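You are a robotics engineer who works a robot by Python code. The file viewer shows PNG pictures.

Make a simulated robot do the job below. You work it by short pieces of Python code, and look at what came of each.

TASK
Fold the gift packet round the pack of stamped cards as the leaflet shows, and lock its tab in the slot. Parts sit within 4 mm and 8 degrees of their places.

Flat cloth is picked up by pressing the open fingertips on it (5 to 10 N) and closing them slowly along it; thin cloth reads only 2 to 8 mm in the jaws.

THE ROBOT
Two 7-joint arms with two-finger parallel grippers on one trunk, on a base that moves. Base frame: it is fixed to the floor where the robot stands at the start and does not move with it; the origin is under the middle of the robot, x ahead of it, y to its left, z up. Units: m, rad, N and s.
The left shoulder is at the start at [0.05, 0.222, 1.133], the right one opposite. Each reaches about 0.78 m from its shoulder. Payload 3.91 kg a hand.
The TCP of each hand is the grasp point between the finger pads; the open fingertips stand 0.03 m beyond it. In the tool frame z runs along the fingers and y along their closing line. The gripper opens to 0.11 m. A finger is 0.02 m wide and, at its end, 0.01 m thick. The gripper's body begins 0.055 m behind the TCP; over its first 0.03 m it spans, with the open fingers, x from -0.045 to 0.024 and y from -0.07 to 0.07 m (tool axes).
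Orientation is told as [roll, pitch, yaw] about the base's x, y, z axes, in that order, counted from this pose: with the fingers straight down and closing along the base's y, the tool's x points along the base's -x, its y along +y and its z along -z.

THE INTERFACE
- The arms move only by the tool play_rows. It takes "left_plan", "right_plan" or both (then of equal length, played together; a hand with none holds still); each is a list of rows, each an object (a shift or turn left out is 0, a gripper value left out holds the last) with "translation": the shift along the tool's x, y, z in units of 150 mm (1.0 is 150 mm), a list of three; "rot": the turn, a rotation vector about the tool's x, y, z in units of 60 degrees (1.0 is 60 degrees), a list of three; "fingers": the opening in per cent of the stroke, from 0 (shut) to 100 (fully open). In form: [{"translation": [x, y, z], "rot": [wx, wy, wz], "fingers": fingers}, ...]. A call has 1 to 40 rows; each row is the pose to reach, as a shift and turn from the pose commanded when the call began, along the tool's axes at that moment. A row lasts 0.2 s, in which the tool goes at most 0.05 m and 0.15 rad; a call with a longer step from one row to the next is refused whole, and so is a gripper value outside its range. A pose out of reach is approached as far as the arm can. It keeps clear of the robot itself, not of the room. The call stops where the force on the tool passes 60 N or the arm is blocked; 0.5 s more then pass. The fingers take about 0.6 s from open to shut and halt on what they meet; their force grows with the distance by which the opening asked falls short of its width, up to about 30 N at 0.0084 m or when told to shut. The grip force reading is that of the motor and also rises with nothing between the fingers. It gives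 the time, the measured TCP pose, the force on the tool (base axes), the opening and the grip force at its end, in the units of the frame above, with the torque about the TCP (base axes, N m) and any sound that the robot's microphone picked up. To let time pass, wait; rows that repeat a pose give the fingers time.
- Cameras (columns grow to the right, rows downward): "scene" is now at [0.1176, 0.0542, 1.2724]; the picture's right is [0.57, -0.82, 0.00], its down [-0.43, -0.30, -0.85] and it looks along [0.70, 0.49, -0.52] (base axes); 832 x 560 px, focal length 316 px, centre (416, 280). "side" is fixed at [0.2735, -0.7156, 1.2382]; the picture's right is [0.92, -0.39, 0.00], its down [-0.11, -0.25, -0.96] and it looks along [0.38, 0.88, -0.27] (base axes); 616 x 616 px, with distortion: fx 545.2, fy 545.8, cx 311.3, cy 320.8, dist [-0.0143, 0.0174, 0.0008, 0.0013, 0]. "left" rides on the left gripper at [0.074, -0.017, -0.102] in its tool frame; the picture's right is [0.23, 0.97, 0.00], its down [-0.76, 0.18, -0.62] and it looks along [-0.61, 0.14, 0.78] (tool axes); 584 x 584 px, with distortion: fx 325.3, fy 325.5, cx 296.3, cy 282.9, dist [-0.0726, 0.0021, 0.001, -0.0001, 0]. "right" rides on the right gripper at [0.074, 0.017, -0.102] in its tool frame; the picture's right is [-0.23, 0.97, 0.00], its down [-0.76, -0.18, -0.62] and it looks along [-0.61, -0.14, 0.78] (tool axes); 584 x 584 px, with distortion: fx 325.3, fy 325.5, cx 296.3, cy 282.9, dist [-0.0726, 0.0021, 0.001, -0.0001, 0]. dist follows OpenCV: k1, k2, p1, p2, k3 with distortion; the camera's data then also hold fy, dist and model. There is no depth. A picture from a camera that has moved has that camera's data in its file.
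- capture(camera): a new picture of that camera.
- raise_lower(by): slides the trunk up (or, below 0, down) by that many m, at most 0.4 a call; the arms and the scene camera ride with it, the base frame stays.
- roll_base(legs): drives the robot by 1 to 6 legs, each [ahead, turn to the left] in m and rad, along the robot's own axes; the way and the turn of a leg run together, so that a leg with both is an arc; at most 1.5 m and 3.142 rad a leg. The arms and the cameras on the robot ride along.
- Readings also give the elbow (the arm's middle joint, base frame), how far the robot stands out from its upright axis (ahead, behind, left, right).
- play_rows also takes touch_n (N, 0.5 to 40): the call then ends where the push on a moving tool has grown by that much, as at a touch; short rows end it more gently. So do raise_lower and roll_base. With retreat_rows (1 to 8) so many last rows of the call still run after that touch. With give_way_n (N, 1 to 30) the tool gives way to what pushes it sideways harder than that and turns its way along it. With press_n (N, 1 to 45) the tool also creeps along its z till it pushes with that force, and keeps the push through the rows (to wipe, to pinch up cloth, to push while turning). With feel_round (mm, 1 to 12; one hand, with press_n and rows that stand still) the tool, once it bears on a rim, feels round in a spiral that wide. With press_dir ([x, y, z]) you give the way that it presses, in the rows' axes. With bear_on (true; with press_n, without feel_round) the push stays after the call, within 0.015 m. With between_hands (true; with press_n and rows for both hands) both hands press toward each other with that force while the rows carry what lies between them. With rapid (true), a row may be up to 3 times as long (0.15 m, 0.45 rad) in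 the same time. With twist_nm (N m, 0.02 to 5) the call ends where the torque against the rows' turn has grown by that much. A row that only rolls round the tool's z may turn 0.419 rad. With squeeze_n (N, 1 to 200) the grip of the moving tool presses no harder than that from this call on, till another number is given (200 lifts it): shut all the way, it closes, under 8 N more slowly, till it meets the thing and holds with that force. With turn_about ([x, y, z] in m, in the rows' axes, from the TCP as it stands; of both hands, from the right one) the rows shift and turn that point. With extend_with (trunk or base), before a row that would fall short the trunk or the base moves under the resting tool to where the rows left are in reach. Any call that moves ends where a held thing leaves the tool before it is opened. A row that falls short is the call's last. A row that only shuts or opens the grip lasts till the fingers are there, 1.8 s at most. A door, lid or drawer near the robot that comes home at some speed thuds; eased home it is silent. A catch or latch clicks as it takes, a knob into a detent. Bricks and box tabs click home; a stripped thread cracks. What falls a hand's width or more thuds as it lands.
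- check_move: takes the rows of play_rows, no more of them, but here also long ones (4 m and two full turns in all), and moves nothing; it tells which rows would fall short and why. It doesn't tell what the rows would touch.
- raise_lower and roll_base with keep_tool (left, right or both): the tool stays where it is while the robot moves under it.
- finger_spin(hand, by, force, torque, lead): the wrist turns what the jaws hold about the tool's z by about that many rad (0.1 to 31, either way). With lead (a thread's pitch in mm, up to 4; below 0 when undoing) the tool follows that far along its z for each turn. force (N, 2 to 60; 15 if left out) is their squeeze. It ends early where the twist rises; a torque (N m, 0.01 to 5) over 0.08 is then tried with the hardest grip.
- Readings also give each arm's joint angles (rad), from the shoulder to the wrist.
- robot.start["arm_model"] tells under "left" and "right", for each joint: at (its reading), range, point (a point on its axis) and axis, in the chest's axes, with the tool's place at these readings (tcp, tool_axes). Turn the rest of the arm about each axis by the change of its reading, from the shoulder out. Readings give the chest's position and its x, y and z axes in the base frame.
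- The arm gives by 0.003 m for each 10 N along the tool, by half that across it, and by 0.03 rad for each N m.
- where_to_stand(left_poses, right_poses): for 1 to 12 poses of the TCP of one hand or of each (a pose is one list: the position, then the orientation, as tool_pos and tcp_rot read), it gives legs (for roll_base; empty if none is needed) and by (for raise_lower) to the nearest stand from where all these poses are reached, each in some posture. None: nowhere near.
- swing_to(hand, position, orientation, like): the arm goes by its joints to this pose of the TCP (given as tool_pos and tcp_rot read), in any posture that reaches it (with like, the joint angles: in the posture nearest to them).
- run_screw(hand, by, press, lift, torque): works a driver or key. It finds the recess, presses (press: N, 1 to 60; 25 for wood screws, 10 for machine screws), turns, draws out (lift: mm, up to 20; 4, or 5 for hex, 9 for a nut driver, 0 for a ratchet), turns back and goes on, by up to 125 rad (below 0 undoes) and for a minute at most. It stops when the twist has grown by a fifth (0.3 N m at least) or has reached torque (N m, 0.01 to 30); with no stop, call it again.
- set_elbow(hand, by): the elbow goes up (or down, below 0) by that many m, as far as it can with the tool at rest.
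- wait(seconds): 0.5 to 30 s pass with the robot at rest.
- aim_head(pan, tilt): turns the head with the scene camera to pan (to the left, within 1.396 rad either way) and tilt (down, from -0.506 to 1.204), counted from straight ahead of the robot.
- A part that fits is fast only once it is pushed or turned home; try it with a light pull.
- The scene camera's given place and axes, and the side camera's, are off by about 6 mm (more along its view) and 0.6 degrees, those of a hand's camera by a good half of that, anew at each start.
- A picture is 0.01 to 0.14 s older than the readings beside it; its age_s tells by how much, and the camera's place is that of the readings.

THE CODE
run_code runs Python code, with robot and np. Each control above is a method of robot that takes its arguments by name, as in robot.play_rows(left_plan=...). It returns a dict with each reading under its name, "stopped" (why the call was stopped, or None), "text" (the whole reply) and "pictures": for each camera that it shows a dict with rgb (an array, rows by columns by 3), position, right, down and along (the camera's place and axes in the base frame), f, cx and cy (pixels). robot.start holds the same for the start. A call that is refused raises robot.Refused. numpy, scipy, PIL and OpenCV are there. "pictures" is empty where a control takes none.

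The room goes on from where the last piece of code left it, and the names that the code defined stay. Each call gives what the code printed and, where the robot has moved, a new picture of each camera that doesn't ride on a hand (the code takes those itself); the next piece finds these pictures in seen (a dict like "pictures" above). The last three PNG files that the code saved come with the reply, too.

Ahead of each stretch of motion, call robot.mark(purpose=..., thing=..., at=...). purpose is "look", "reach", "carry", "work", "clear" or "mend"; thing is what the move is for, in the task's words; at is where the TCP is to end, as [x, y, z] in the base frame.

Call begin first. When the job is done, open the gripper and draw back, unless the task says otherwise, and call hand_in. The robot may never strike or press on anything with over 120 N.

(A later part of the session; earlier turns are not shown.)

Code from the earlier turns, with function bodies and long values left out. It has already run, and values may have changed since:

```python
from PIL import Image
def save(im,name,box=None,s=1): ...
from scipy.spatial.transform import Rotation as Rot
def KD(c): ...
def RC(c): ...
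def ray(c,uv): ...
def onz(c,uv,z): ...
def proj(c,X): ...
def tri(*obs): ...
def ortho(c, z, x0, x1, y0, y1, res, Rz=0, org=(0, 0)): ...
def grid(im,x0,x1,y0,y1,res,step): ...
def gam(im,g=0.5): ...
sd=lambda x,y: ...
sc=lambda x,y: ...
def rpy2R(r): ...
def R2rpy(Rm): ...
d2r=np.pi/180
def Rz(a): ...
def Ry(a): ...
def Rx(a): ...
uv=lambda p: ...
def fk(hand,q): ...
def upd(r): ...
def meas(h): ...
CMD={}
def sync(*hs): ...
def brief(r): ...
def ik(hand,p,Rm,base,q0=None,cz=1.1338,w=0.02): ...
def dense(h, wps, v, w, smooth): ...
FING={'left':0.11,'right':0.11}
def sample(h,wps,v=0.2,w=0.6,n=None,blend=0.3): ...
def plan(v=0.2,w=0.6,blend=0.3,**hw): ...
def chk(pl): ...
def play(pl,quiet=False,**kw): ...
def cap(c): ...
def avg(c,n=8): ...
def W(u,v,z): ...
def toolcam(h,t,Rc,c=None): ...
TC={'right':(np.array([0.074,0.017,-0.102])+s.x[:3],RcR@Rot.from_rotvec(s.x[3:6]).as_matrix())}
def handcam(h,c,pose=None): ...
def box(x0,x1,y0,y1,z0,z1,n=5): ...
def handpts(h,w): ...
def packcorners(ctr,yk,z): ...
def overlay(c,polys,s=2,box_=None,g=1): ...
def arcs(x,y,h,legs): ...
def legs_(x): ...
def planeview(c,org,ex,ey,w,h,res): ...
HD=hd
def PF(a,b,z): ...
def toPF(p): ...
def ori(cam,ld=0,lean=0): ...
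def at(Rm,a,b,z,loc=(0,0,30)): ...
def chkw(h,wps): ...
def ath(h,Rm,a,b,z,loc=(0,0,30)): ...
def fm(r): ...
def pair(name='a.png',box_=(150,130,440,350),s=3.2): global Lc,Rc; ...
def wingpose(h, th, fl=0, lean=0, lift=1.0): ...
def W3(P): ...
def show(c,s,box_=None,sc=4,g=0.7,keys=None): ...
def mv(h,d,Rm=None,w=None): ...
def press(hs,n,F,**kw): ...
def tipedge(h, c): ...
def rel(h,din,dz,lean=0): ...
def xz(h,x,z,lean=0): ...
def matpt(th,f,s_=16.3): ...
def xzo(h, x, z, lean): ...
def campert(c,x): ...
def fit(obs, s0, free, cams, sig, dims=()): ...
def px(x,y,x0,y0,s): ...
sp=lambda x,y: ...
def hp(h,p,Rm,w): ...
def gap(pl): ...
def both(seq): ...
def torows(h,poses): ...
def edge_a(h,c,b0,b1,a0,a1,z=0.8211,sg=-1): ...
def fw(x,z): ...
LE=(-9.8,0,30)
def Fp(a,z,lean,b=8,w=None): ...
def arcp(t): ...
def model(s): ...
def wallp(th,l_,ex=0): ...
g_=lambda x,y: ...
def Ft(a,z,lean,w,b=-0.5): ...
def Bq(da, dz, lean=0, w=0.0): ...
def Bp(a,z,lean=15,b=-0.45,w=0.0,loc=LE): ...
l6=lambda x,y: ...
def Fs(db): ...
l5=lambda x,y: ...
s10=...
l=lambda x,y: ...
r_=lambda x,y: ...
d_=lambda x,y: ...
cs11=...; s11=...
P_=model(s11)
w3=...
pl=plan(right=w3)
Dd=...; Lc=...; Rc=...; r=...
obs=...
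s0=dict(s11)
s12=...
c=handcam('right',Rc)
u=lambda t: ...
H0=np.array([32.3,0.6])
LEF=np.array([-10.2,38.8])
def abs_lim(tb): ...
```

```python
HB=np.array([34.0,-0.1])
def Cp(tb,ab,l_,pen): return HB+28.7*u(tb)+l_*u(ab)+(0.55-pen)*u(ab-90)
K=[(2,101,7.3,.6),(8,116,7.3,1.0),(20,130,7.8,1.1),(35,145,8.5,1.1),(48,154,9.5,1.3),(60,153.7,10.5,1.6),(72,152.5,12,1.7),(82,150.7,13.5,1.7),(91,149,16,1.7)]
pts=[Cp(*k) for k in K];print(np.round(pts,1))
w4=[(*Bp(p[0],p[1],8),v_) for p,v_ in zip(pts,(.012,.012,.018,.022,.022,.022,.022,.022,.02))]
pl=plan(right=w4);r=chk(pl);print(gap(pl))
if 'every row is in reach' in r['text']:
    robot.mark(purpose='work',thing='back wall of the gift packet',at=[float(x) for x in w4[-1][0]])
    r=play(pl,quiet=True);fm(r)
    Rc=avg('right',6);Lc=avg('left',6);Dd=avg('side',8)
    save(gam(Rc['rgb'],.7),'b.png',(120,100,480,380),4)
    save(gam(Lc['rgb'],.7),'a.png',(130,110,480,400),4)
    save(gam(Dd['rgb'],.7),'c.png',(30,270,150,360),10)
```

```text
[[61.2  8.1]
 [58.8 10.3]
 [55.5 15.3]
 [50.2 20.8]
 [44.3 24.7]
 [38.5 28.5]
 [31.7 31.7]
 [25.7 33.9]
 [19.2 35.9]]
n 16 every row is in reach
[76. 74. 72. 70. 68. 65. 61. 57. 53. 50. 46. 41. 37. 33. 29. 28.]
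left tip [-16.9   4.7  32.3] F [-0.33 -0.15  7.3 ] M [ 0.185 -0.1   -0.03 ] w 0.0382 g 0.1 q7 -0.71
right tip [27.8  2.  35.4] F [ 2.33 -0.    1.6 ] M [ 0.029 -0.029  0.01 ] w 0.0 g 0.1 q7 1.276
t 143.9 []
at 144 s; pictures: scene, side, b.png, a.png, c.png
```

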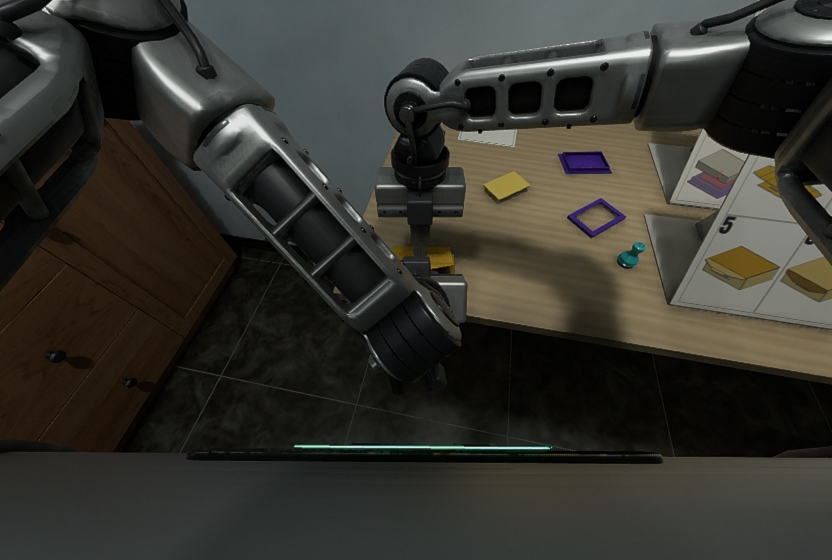

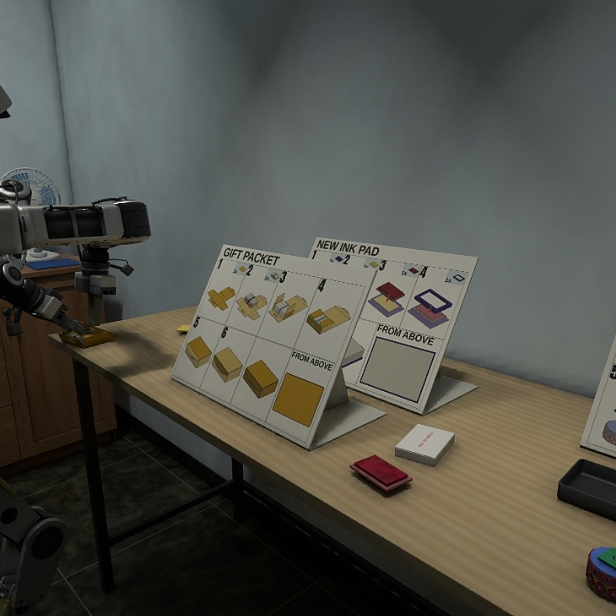

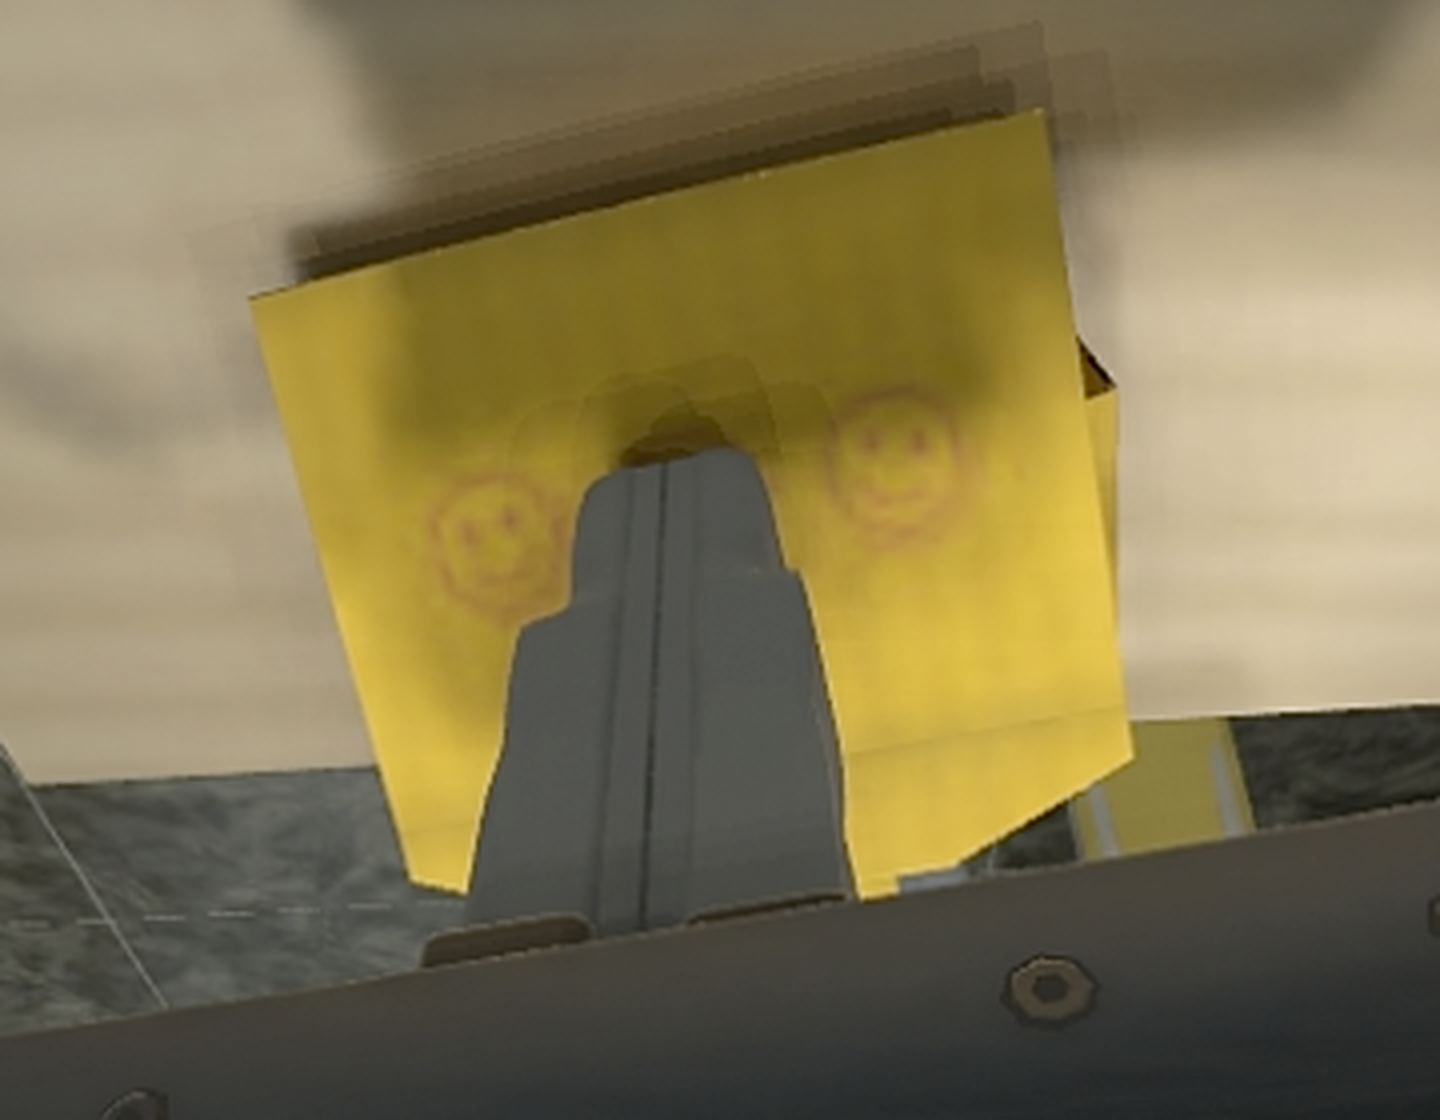

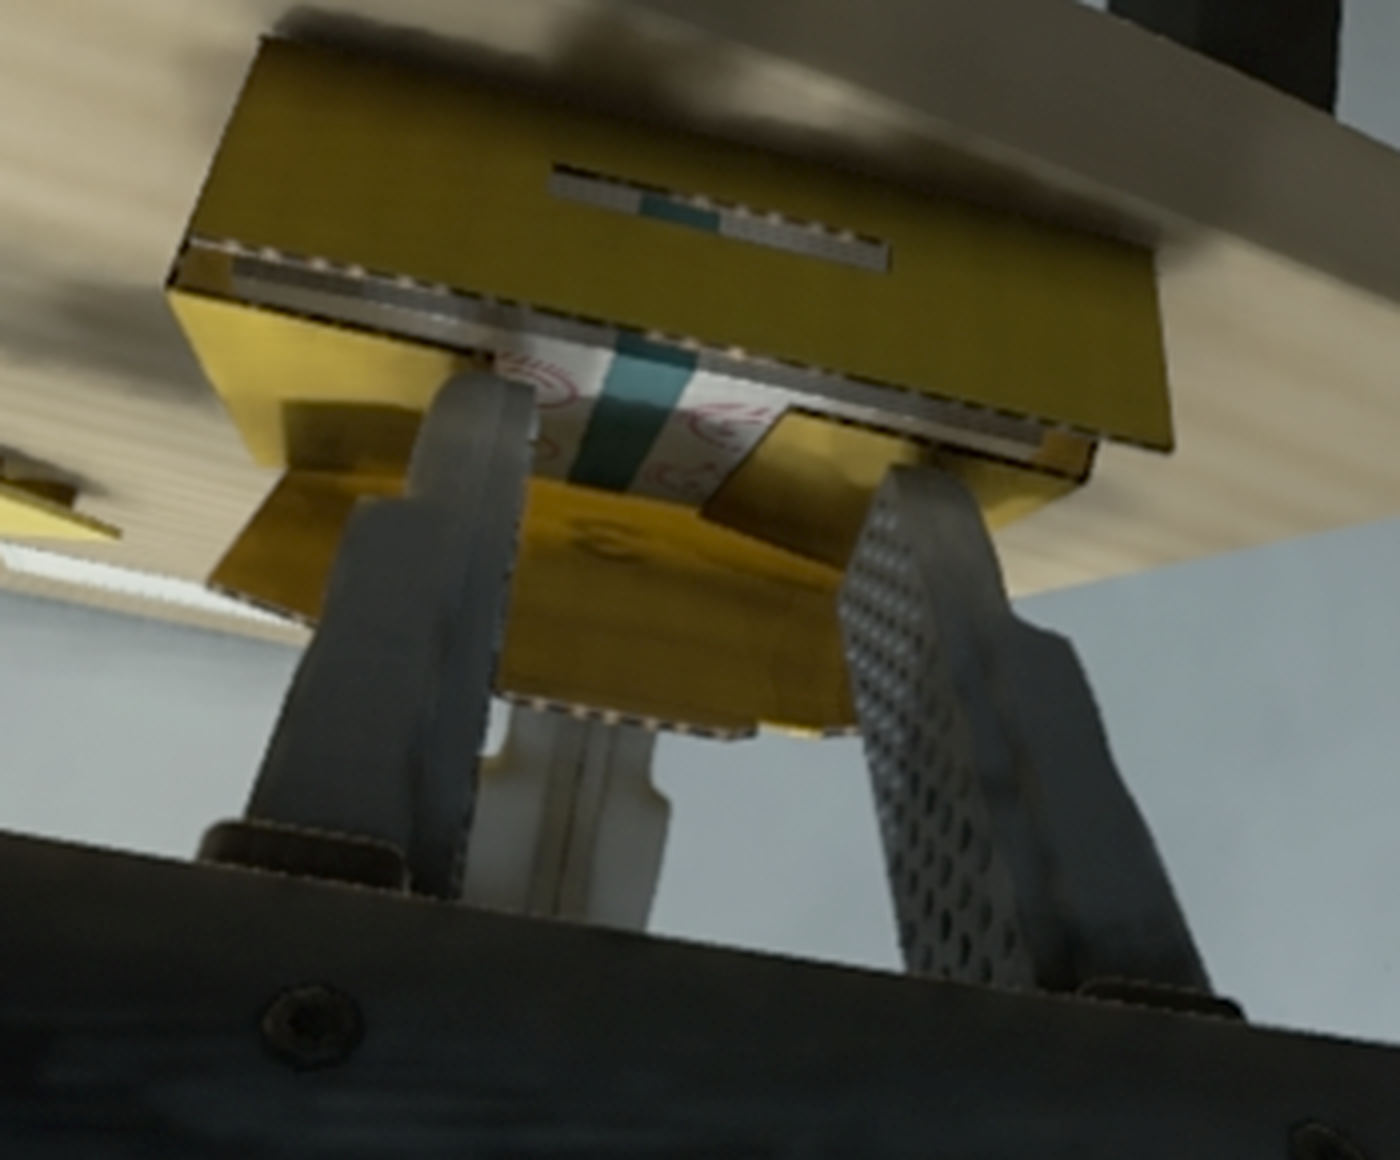

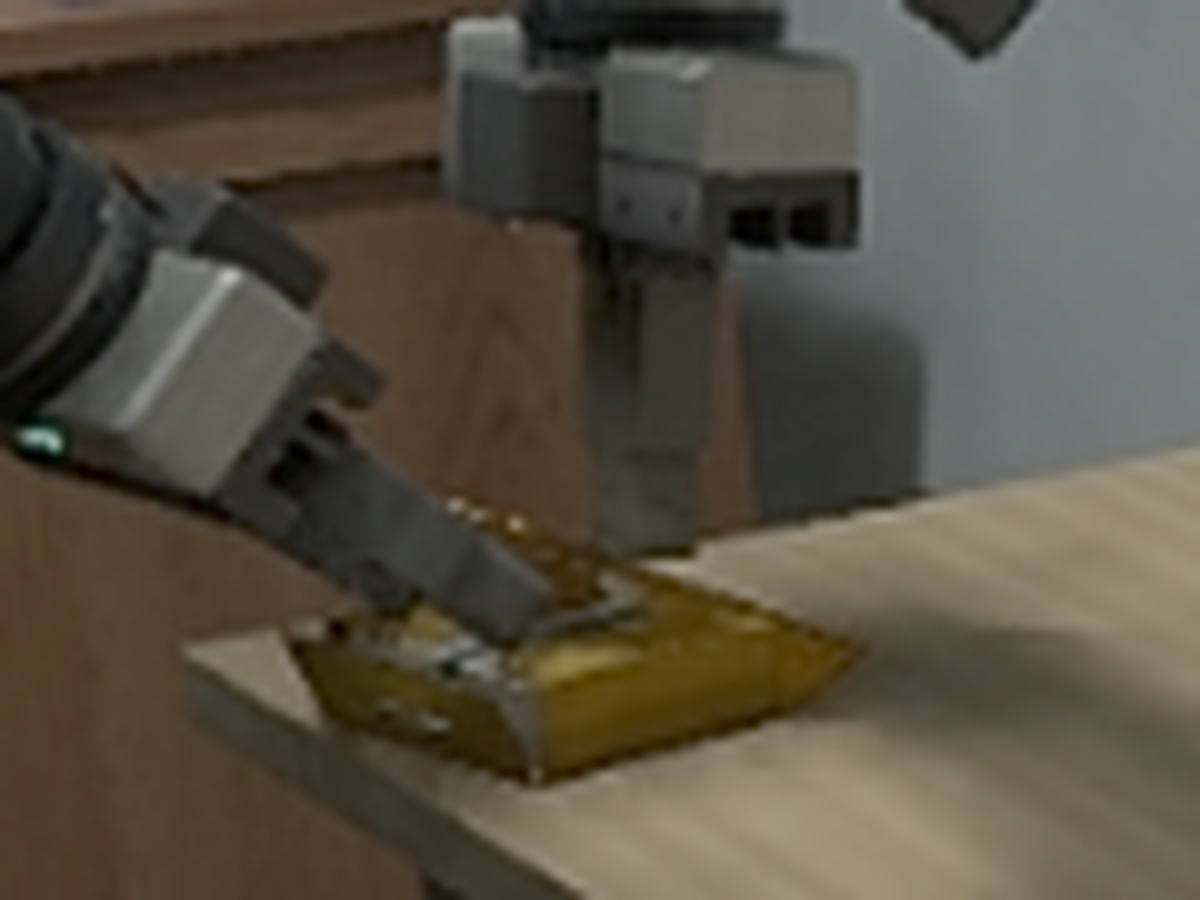

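```python
base_obs=lambda:[('L','front',0,l(263,38)),('L','front',2,l(1173,451)),('L','front',3,l(1154,251)),('L','wR',1,l(167,286)),('L','wL',1,l(1088,480)),('L','fR',1,l(492,358)),('L','fL',1,l(790,407)),('L','fL',2,l(701,517)),('L','wR',2,l(258,464)),
('L','pack',0,l(231,280)),('L','pack',3,l(1040,449)),('L','slot',0,l(554,166)),('L','slot',3,l(889,241))]
obs=base_obs()+[('L','lip',1,l(208,584)),('L','lip',3,l(822,736)),('L','tab',4,l(757,733)),('L','tab',3,l(728,739)),
('R','lid',0,r_(1043,109)),('R','lid',3,r_(250,298)),('R','lip',1,r_(1133,758)),('R','lip',0,r_(1125,705)),('R','lip',4,r_(411,883)),('R','lip',2,r_(960,864)),('R','wR',2,r_(1115,388))]
s0=dict(s12);s0.update(back=25,lid=125,lip=2,tab=10)
s13,cs13=fit(obs,s0,['wL','wR','fL','fR','front','back','lid','lip','tab','a','b','rot','pa','pb'],dict(L=handcam('left',Lc),R=handcam('right',Rc)),dict(L=(1.5,8),R=(1.5,5)))
P_=model(s13);print({k:P_[k][[0,1,2]].round(1).tolist() for k in('wR','wL','fR','fL','lid','lip','tab')})
Image.fromarray(show(cs13['L'],s13,(130,110,480,400),4)).save('a.png')
Image.fromarray(show(cs13['R'],s13,(120,100,480,380),4,keys=['lid','lip','back','wR','fR'])).save('b.png')
print(toPF(CMD['right'][0]+CMD['right'][1]@np.array(LE)/1000),toPF(meas('right')[0]+meas('right')[1]@np.array(LE)/1000))
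```

```text
{'wL': np.float64(99.3), 'wR': np.float64(81.1), 'fL': np.float64(86.8), 'fR': np.float64(102.5), 'front': np.float64(73.8), 'a': np.float64(-1.1), 'b': np.float64(-0.2), 'rot': np.float64(-0.3), 'pa': np.float64(2.5), 'pb': np.float64(-3.5), 'prot': np.float64(0.2), 'pz': np.float64(22.4), 'back': np.float64(24.7), 'lid': np.float64(124.7), 'lip': np.float64(-1.6), 'tab': np.float64(6.6)} {} rms px 1.01 {'L': array([ 0.2, -0.9,  0.7,  8.4,  8. ,  2.2]), 'R': array([-0.2,  0.9,  2.5, -0.2, -2.9, -3.6])}
{'wR': [[-33.7, -47.3, 0.6], [-33.7, -51.5, 27.5], [30.9, -51.9, 27.5]], 'wL': [[-33.2, 47.3, 0.6], [-33.2, 42.9, 27.4], [31.4, 42.5, 27.4]], 'fR': [[-33.7, -51.5, 27.5], [-26.6, -20.6, 25.5], [24.0, -20.9, 25.5]], 'fL': [[-33.2, 42.9, 27.4], [-26.4, 12.0, 24.1], [24.2, 11.7, 24.1]], 'lid': [[58.4, -48.5, 12.6], [-0.8, -48.2, 47.7], [-0.3, 47.8, 47.7]], 'lip': [[-0.8, -48.2, 47.7], [-6.3, -48.2, 51.2], [-15.5, -22.1, 57.0]], 'tab': [[-15.4, -15.6, 57.0], [-18.6, -15.6, 58.5], [-21.4, -11.6, 59.9]]}
[19.1921 -0.45   35.8505] [18.1411  1.986  36.7611]
at 144 s; pictures: a.png, b.png
```

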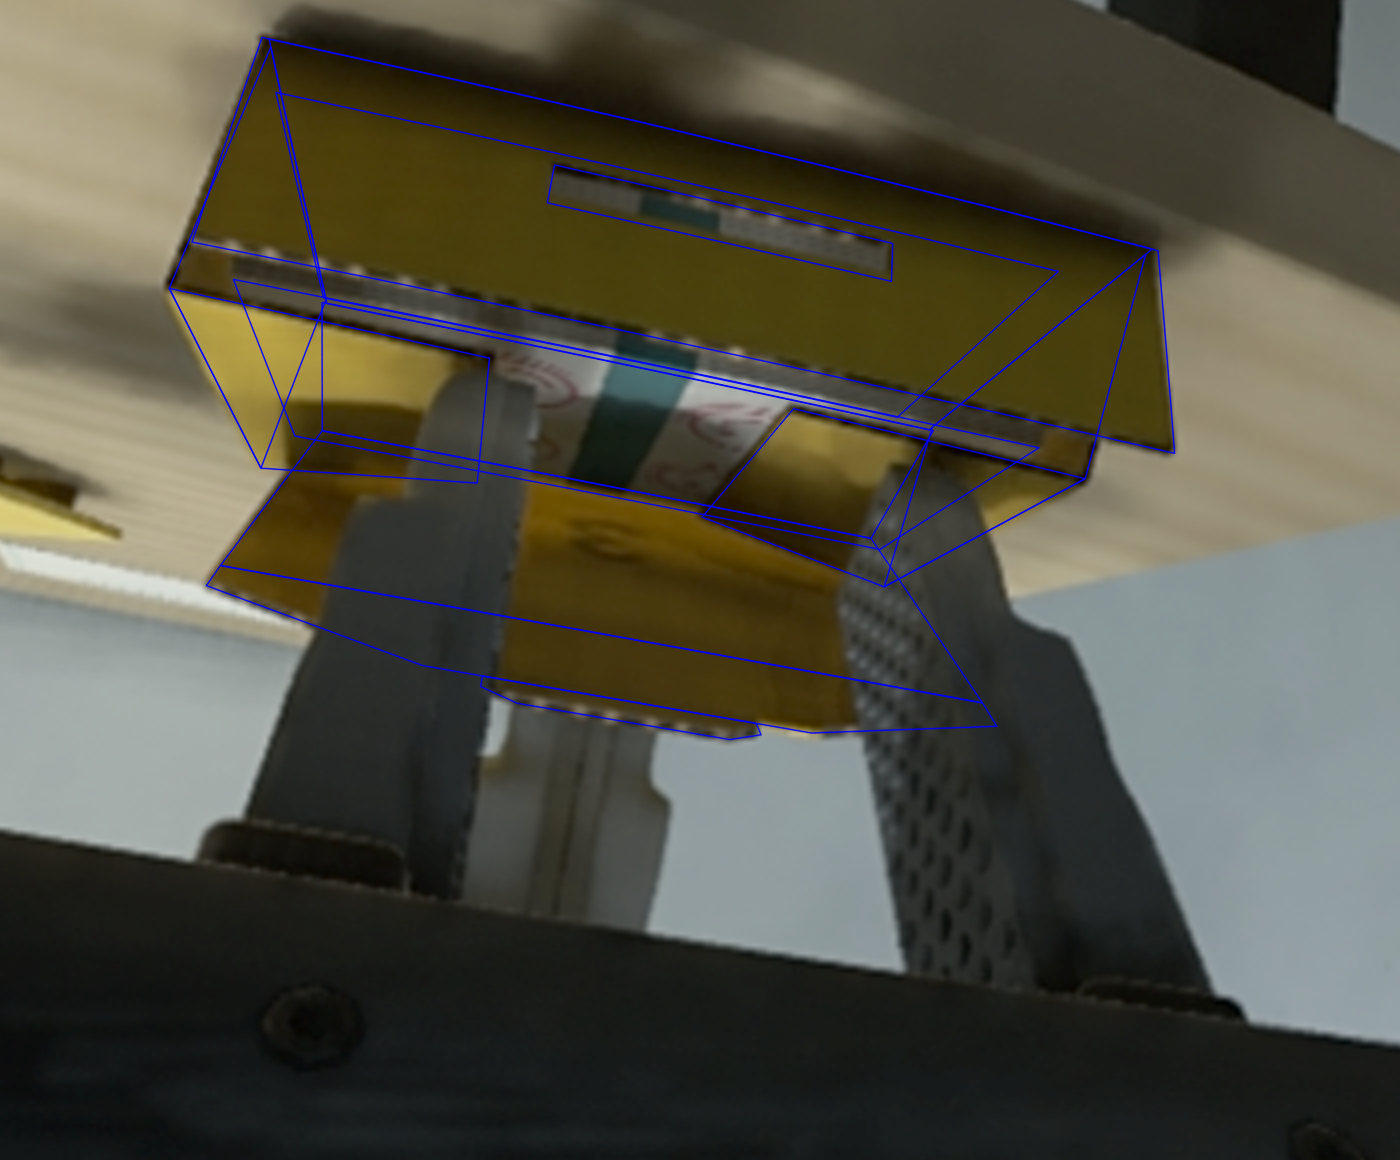

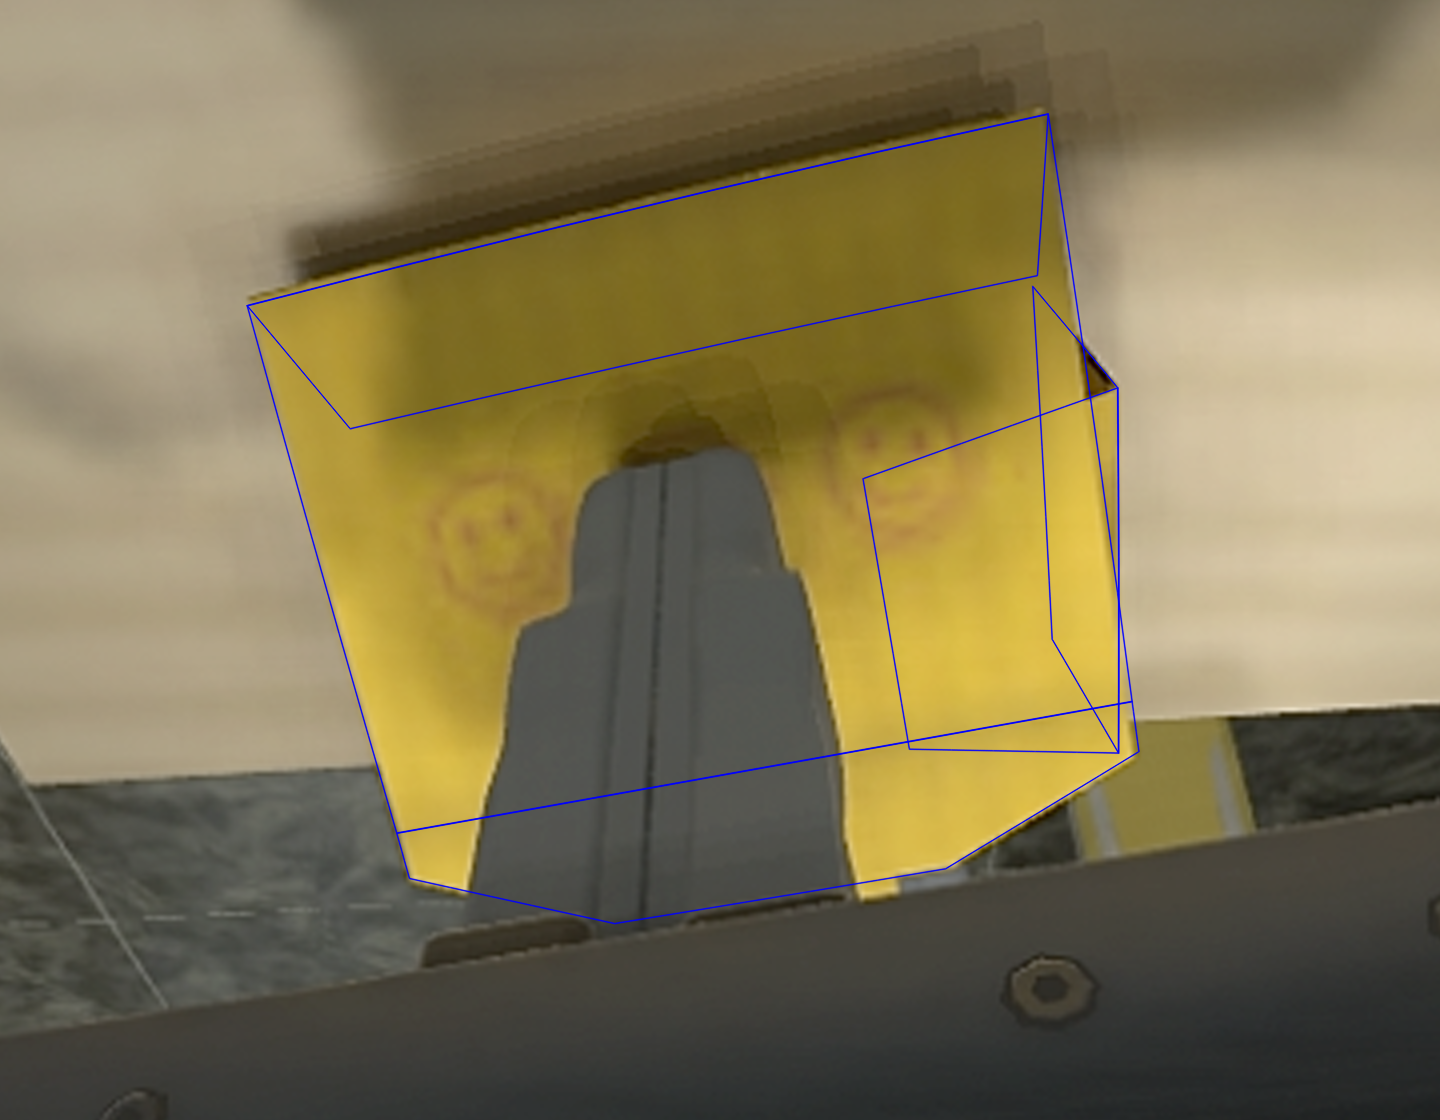

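```python
w5=[(*Bp(13,35.7,10.5),0.012),(*Bp(7,36.3,13),0.012),(*Bp(2,36.5,15),0.012)]
pl=plan(right=w5);r=chk(pl);print(gap(pl))
if 'every row is in reach' in r['text']:
    robot.mark(purpose='work',thing='back wall of the gift packet',at=[float(x) for x in w5[-1][0]])
    r=play(pl,quiet=True,touch_n=8);fm(r)
    Rc=avg('right',6);Lc=avg('left',6);Dd=avg('side',8)
    save(gam(Rc['rgb'],.7),'b.png',(120,100,480,380),4)
    save(gam(Lc['rgb'],.7),'a.png',(130,110,480,400),4)
    save(gam(Dd['rgb'],.7),'c.png',(30,270,150,360),10)
```

```text
n 8 every row is in reach
[27. 25. 22. 20. 17. 14. 12. 12.]
left tip [-20.5   4.9  33.8] F [-0.48 -0.41  0.6 ] M [0.029 0.029 0.   ] w 0.0383 g 0.4 q7 -0.71
right tip [20.1  1.2 37.4] F [ 0.2  -0.82  3.9 ] M [-0.048  0.076  0.04 ] w 0.0 g 0.0 q7 1.229
t 145.9 ["stopped in row 7 (right hand): the force on the tool changed by as much as was asked; the commanded pose now lies on the row's line, as far along as the tool got"]
at 146 s; pictures: scene, side, b.png, a.png, c.png
```

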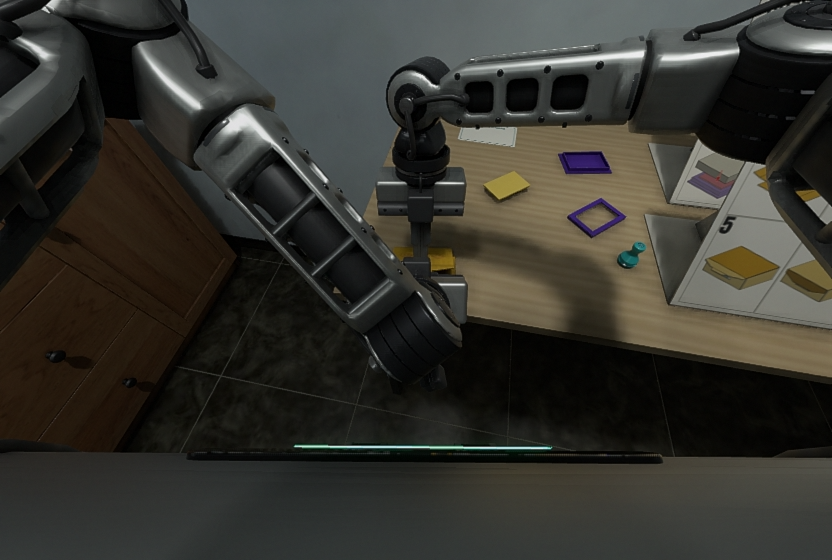

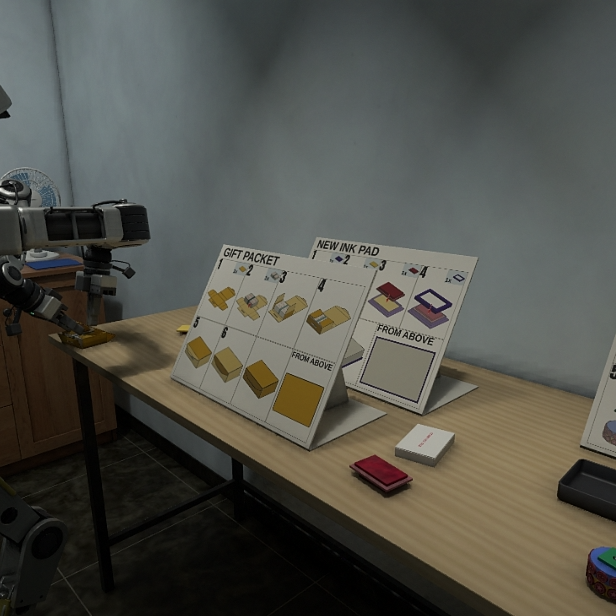

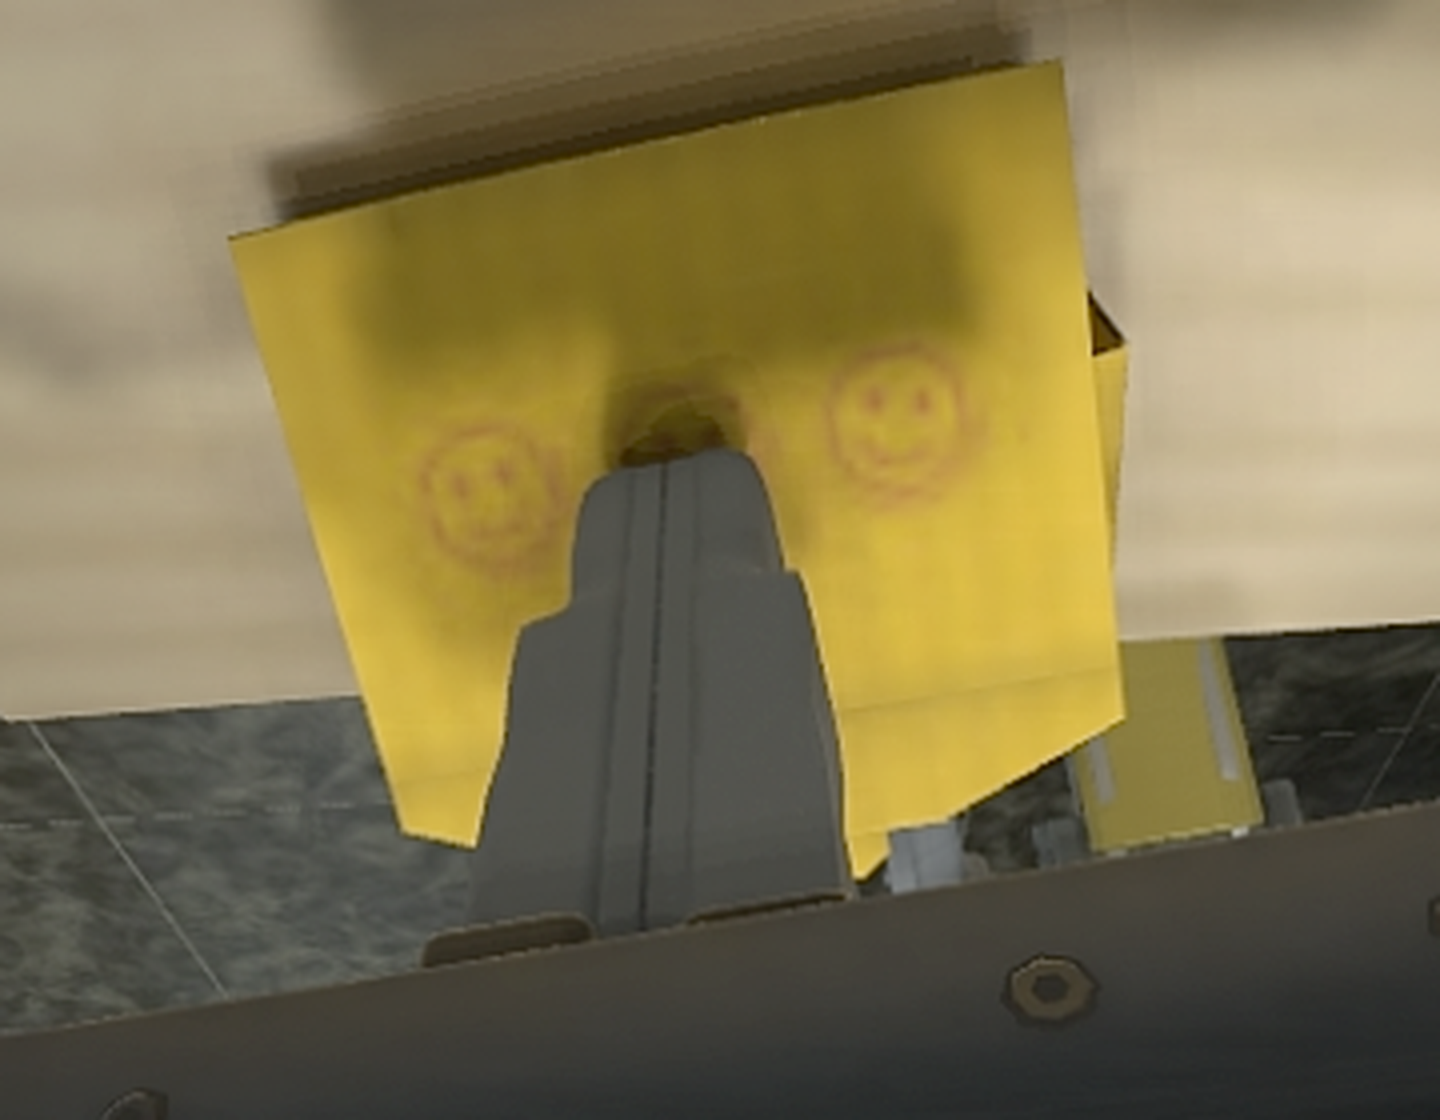

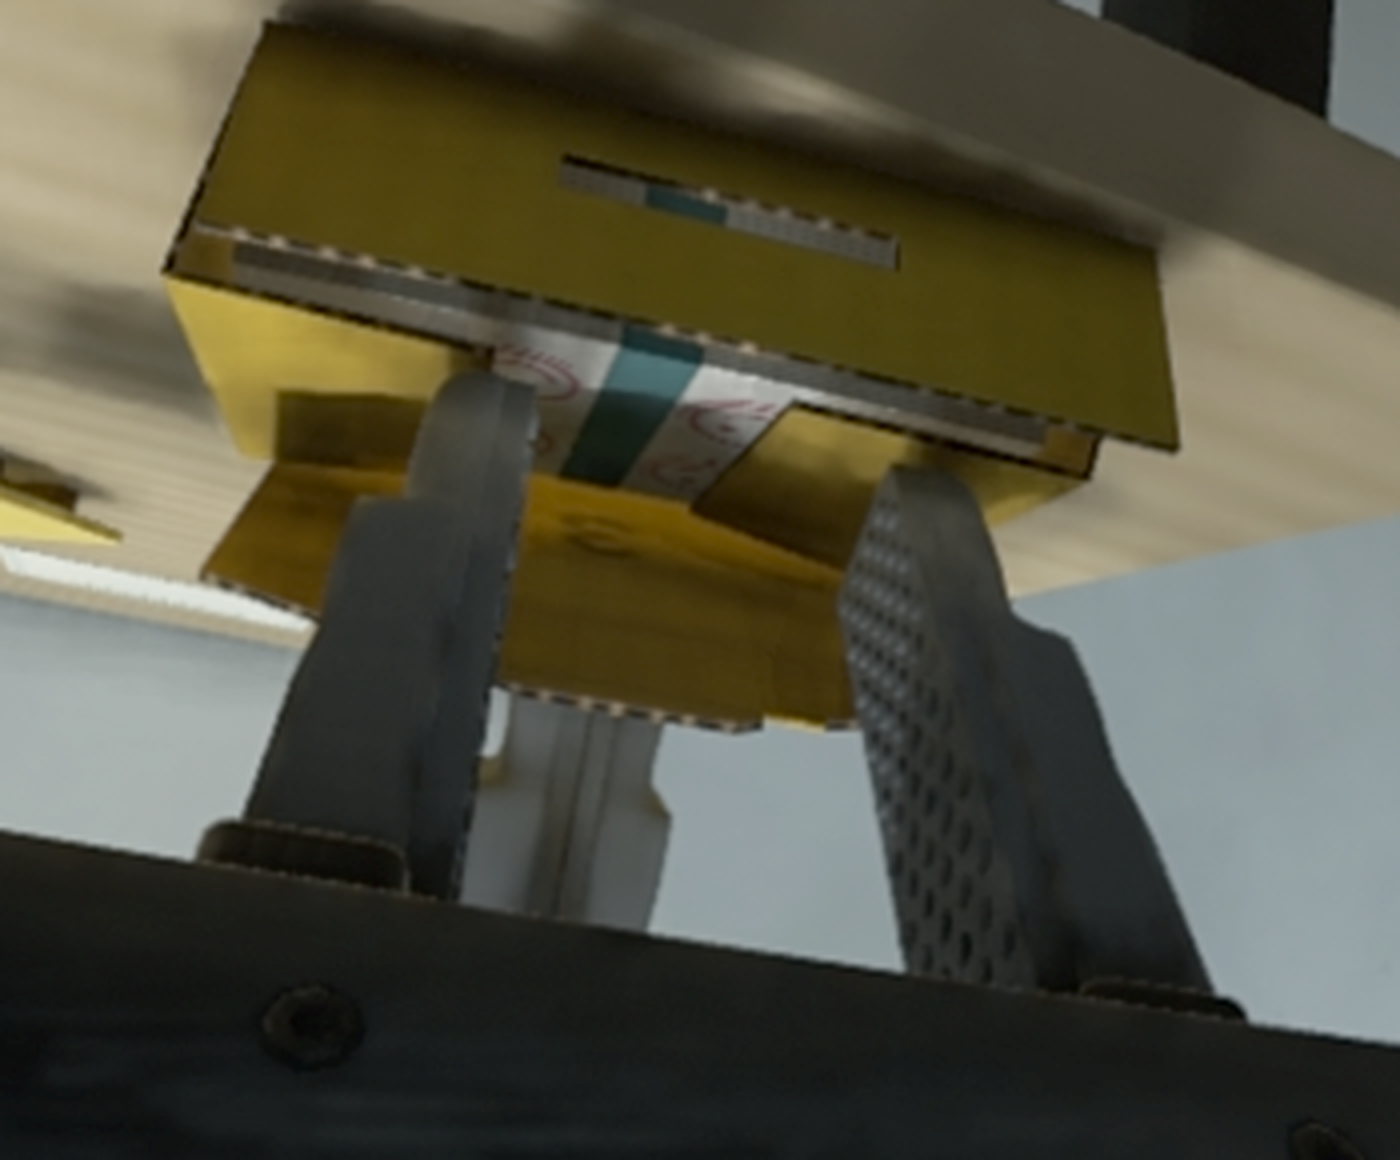

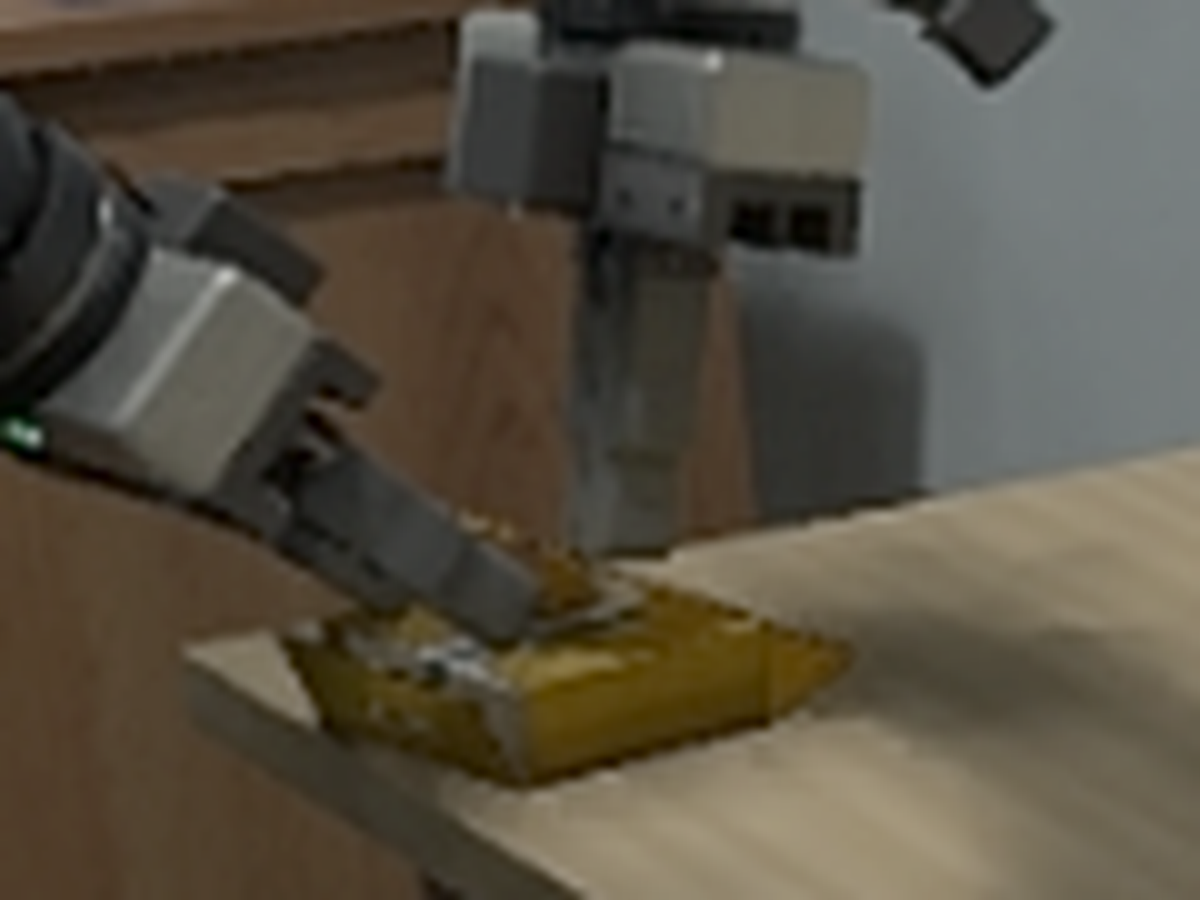

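```python
obs=[('L','front',0,l(267,21)),('L','front',1,l(194,224)),('L','front',2,l(1180,450)),('L','front',3,l(1157,249)),('L','wR',1,l(164,268)),('L','wL',1,l(1089,476)),('L','fR',1,l(496,350)),('L','fL',1,l(796,404)),('L','fL',2,l(692,510)),('L','wR',2,l(243,455)),
('L','pack',0,l(234,270)),('L','pack',3,l(1044,446)),('L','slot',0,l(565,155)),('L','slot',3,l(898,237)),('L','lip',1,l(200,577)),('L','lip',3,l(826,728)),('L','tab',4,l(762,726)),('L','tab',3,l(734,731)),
('R','lid',0,r_(1059,60)),('R','lid',3,r_(230,238)),('R','lip',1,r_(1124,718)),('R','lip',0,r_(1119,665)),('R','lip',4,r_(402,832)),('R','lip',2,r_(950,819)),('R','wR',2,r_(1126,345)),
('D','wR',0,d_(527,785)),('D','front',2,d_(276,636)),('D','wR',3,d_(772,716)),('D','lid',0,d_(858,652))]
Dcal=dict(cs11['D']);Dcal['rgb']=Dd['rgb']
s14,cs14=fit(obs,s13,['wL','wR','fL','fR','front','back','lid','lip','tab','a','b','rot','pa','pb'],dict(L=handcam('left',Lc,meas('left')),R=handcam('right',Rc),D=Dcal),dict(L=(2.5,10),R=(2.5,10),D=(.3,.3)))
P_=model(s14);print({k:P_[k][[0,1,2]].round(1).tolist() for k in('wR','wL','fR','fL','lid','lip','tab')})
for h in CMD: print(h,toPF(CMD[h][0]+CMD[h][1]@np.array(LE)/1000),toPF(meas(h)[0]+meas(h)[1]@np.array(LE)/1000),np.degrees(np.arccos(-CMD[h][1][2,2])),np.degrees(np.arccos(-meas(h)[1][2,2])))
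# table edge from the cameras
for nm,uu in(('R',[r_(0,720),r_(358,696),r_(1122,640),r_(1439,620)]),):
    print([toPF(onz(cs14[nm],x,0.82)).round(1).tolist() for x in uu])
print(r['text'])
```

```text
{'wL': np.float64(99.7), 'wR': np.float64(80.4), 'fL': np.float64(86.3), 'fR': np.float64(102.9), 'front': np.float64(73.3), 'a': np.float64(-3.9), 'b': np.float64(-0.6), 'rot': np.float64(-2.3), 'pa': np.float64(2.8), 'pb': np.float64(-3.2), 'prot': np.float64(0.2), 'pz': np.float64(22.4), 'back': np.float64(25.3), 'lid': np.float64(124.1), 'lip': np.float64(0.2), 'tab': np.float64(5.3)} {} rms px 0.91 {'L': array([3.6, 0.3, 0.4, 3.4, 9.4, 5.9]), 'R': array([  0.3,  -0.4,   3. ,   3.9, -14.9,  -1.6]), 'D': array([-0.1,  0. , -0. , -0. ,  0. ,  0.1])}
{'wR': [[-38.1, -46.5, 0.6], [-38.2, -51.1, 27.4], [26.3, -53.7, 27.4]], 'wL': [[-34.3, 48.0, 0.6], [-34.5, 43.4, 27.4], [30.1, 40.8, 27.4]], 'fR': [[-38.2, -51.1, 27.4], [-30.0, -20.4, 25.6], [20.6, -22.5, 25.6]], 'fL': [[-34.5, 43.4, 27.4], [-28.7, 12.3, 24.2], [21.9, 10.3, 24.2]], 'lid': [[53.8, -50.9, 12.9], [-5.4, -48.5, 47.8], [-1.6, 47.4, 47.8]], 'lip': [[-5.4, -48.5, 47.8], [-11.0, -48.3, 51.1], [-19.5, -21.9, 56.7]], 'tab': [[-19.2, -15.5, 56.7], [-22.4, -15.3, 58.2], [-25.1, -11.2, 59.5]]}
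left [-8.6407  4.5    39.3593] [-13.5639   4.8622  40.7186] 45.000000000000014 45.20819030201355
right [10.5559  1.2667 39.6242] [10.5559  1.2667 39.6242] 13.178518686595996 13.178518686595996
[[-19.8, 135.8, 0.0], [-32.6, 71.9, 0.0], [-57.1, -60.9, 0.0], [-68.2, -118.1, 0.0]]
clock: 145.9
left_tool_pos: [0.2249, 0.7053, 0.8749]
left_tcp_rot: [0.008, -0.789, 0.533]
left_contact_force: [-0.2, -0.6, 0.6]
left_moment: [0.01, 0.04, 0.0]
left_gripper_width: 0.0383
left_gripper_force: 0.4
left_joint angles: [1.695, -0.016, -2.19, 2.206, -2.438, 1.574, -0.71]
left_elbow: [0.1293, 0.875, 1.1678]
right_tool_pos: [0.2857, 0.7375, 0.8866]
right_tcp_rot: [-0.002, -0.23, -2.607]
right_contact_force: [0.6, -0.6, 3.9]
right_moment: [-0.08, 0.04, 0.04]
right_gripper_width: 0.0
right_gripper_force: 0.0
right_joint angles: [1.536, 0.201, -1.763, 1.45, -1.36, 1.442, 1.229]
right_elbow: [0.3697, 0.4786, 1.1303]
right joints allow a turn about the tool's z of: [2.094, -4.189]
trunk travel left (down, up): [-0.385, 0.097]
robot x, y, heading: [-0.0637, 0.5223, 0.549]
stands out: [0.533, 0.293, 0.293, 0.325]
chest position: [-0.0641, 0.5238, 1.1428]
chest axes: [[0.8536, 0.5209, 0.0003], [-0.5209, 0.8536, 0.0], [-0.0002, -0.0002, 1.0]]
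head pan, tilt: [0.0, 1.0]
stopped in row 7 (right hand): the force on the tool changed by as much as was asked; the commanded pose now lies on the row's line, as far along as the tool got
at 146 s; pictures: none, as the robot has not moved
```

```python
O=PF(-3.9,-0.6,0);HD=HD-2.3
# left hand: its true pose from the camera fit
Rl=CMD['left'][1];CMD['left']=(cs14['L']['position']-Rl@TC['left'][0],Rl);print('F LE',toPF(CMD['left'][0]+Rl@np.array(LE)/1000))
pre=(CMD['left'][0]-[0,0,0.001],Rl);CMD['left']=pre;pd=(Rl.T@np.array([0,0,-1.])).tolist()
robot.mark(purpose='work',thing='hold the gift packet down by its top flaps',at=[float(x) for x in pre[0]])
r=play({'left':[(pre[0],pre[1],FING['left'])]*3},quiet=True,press_n=9,press_dir=pd,bear_on=True);CMD['left']=pre;fm(r)
# right hand: commanded turn lies on the row's line
Rr=Rz(2.3)@ori(0,0,13.6);e=CMD['right'][0]+CMD['right'][1]@np.array(LE)/1000+np.array([0,0,-0.001])+Rz(HD)@np.array([0,-0.0015,0])
print(Rot.from_matrix(meas('right')[1]@Rr.T).as_rotvec(),toPF(e))
CMD['right']=(e-Rr@np.array(LE)/1000,Rr)
w6=[(*Bp(35,52,11,0),0.06),(*Bp(65,48,6,0),0.1),(*Bp(95,29,0,0),0.11),(*Bp(105,14,-3,0),0.08),(*Bp(100,4,-5,0),0.06),(*Bp(82,2.5,-5,0),0.05),(*Bp(67,2.5,-5,0),0.035)]
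pl=plan(right=w6);r=chk(pl);print(gap(pl))
if 'every row is in reach' in r['text']:
    robot.mark(purpose='mend',thing='back wall of the gift packet',at=[float(x) for x in w6[-1][0]])
    r=play(pl,quiet=True);fm(r)
    Rc=avg('right',6);Lc=avg('left',6);Dd=avg('side',8)
    save(gam(Rc['rgb'],.7),'b.png',(120,100,480,380),4)
    save(gam(Lc['rgb'],.7),'a.png',(130,110,480,400),4)
    save(gam(Dd['rgb'],.7),'c.png',(30,270,150,360),10)
```

```text
F LE [-6.7419  3.9666 40.4554]
left tip [-16.1   5.7  32.2] F [-2.27 -0.04  6.17] M [ 0.191 -0.048  0.03 ] w 0.0383 g 0.3 q7 -0.71
right tip [23.8  2.7 37.3] F [2.81 0.04 3.61] M [-0.013  0.018 -0.02 ] w 0.0 g 0.1 q7 1.213
t 146.7 []
[ 0.0003  0.0033 -0.0014] [14.3694  0.9454 38.6242]
n 13 every row is in reach
[24. 33. 46. 64. 83. 97. 90. 80. 70. 64. 59. 54. 53.]
left tip [-15.7   5.5  32.3] F [-1.53 -0.3   8.1 ] M [ 0.207 -0.08   0.04 ] w 0.0383 g 0.1 q7 -0.71
right tip [75.7  0.6  2.6] F [0.5  0.07 0.2 ] M [ 0.027  0.008 -0.02 ] w 0.0 g 0.2 q7 1.375
t 149.6 []
at 150 s; pictures: scene, side, b.png, a.png, c.png
```

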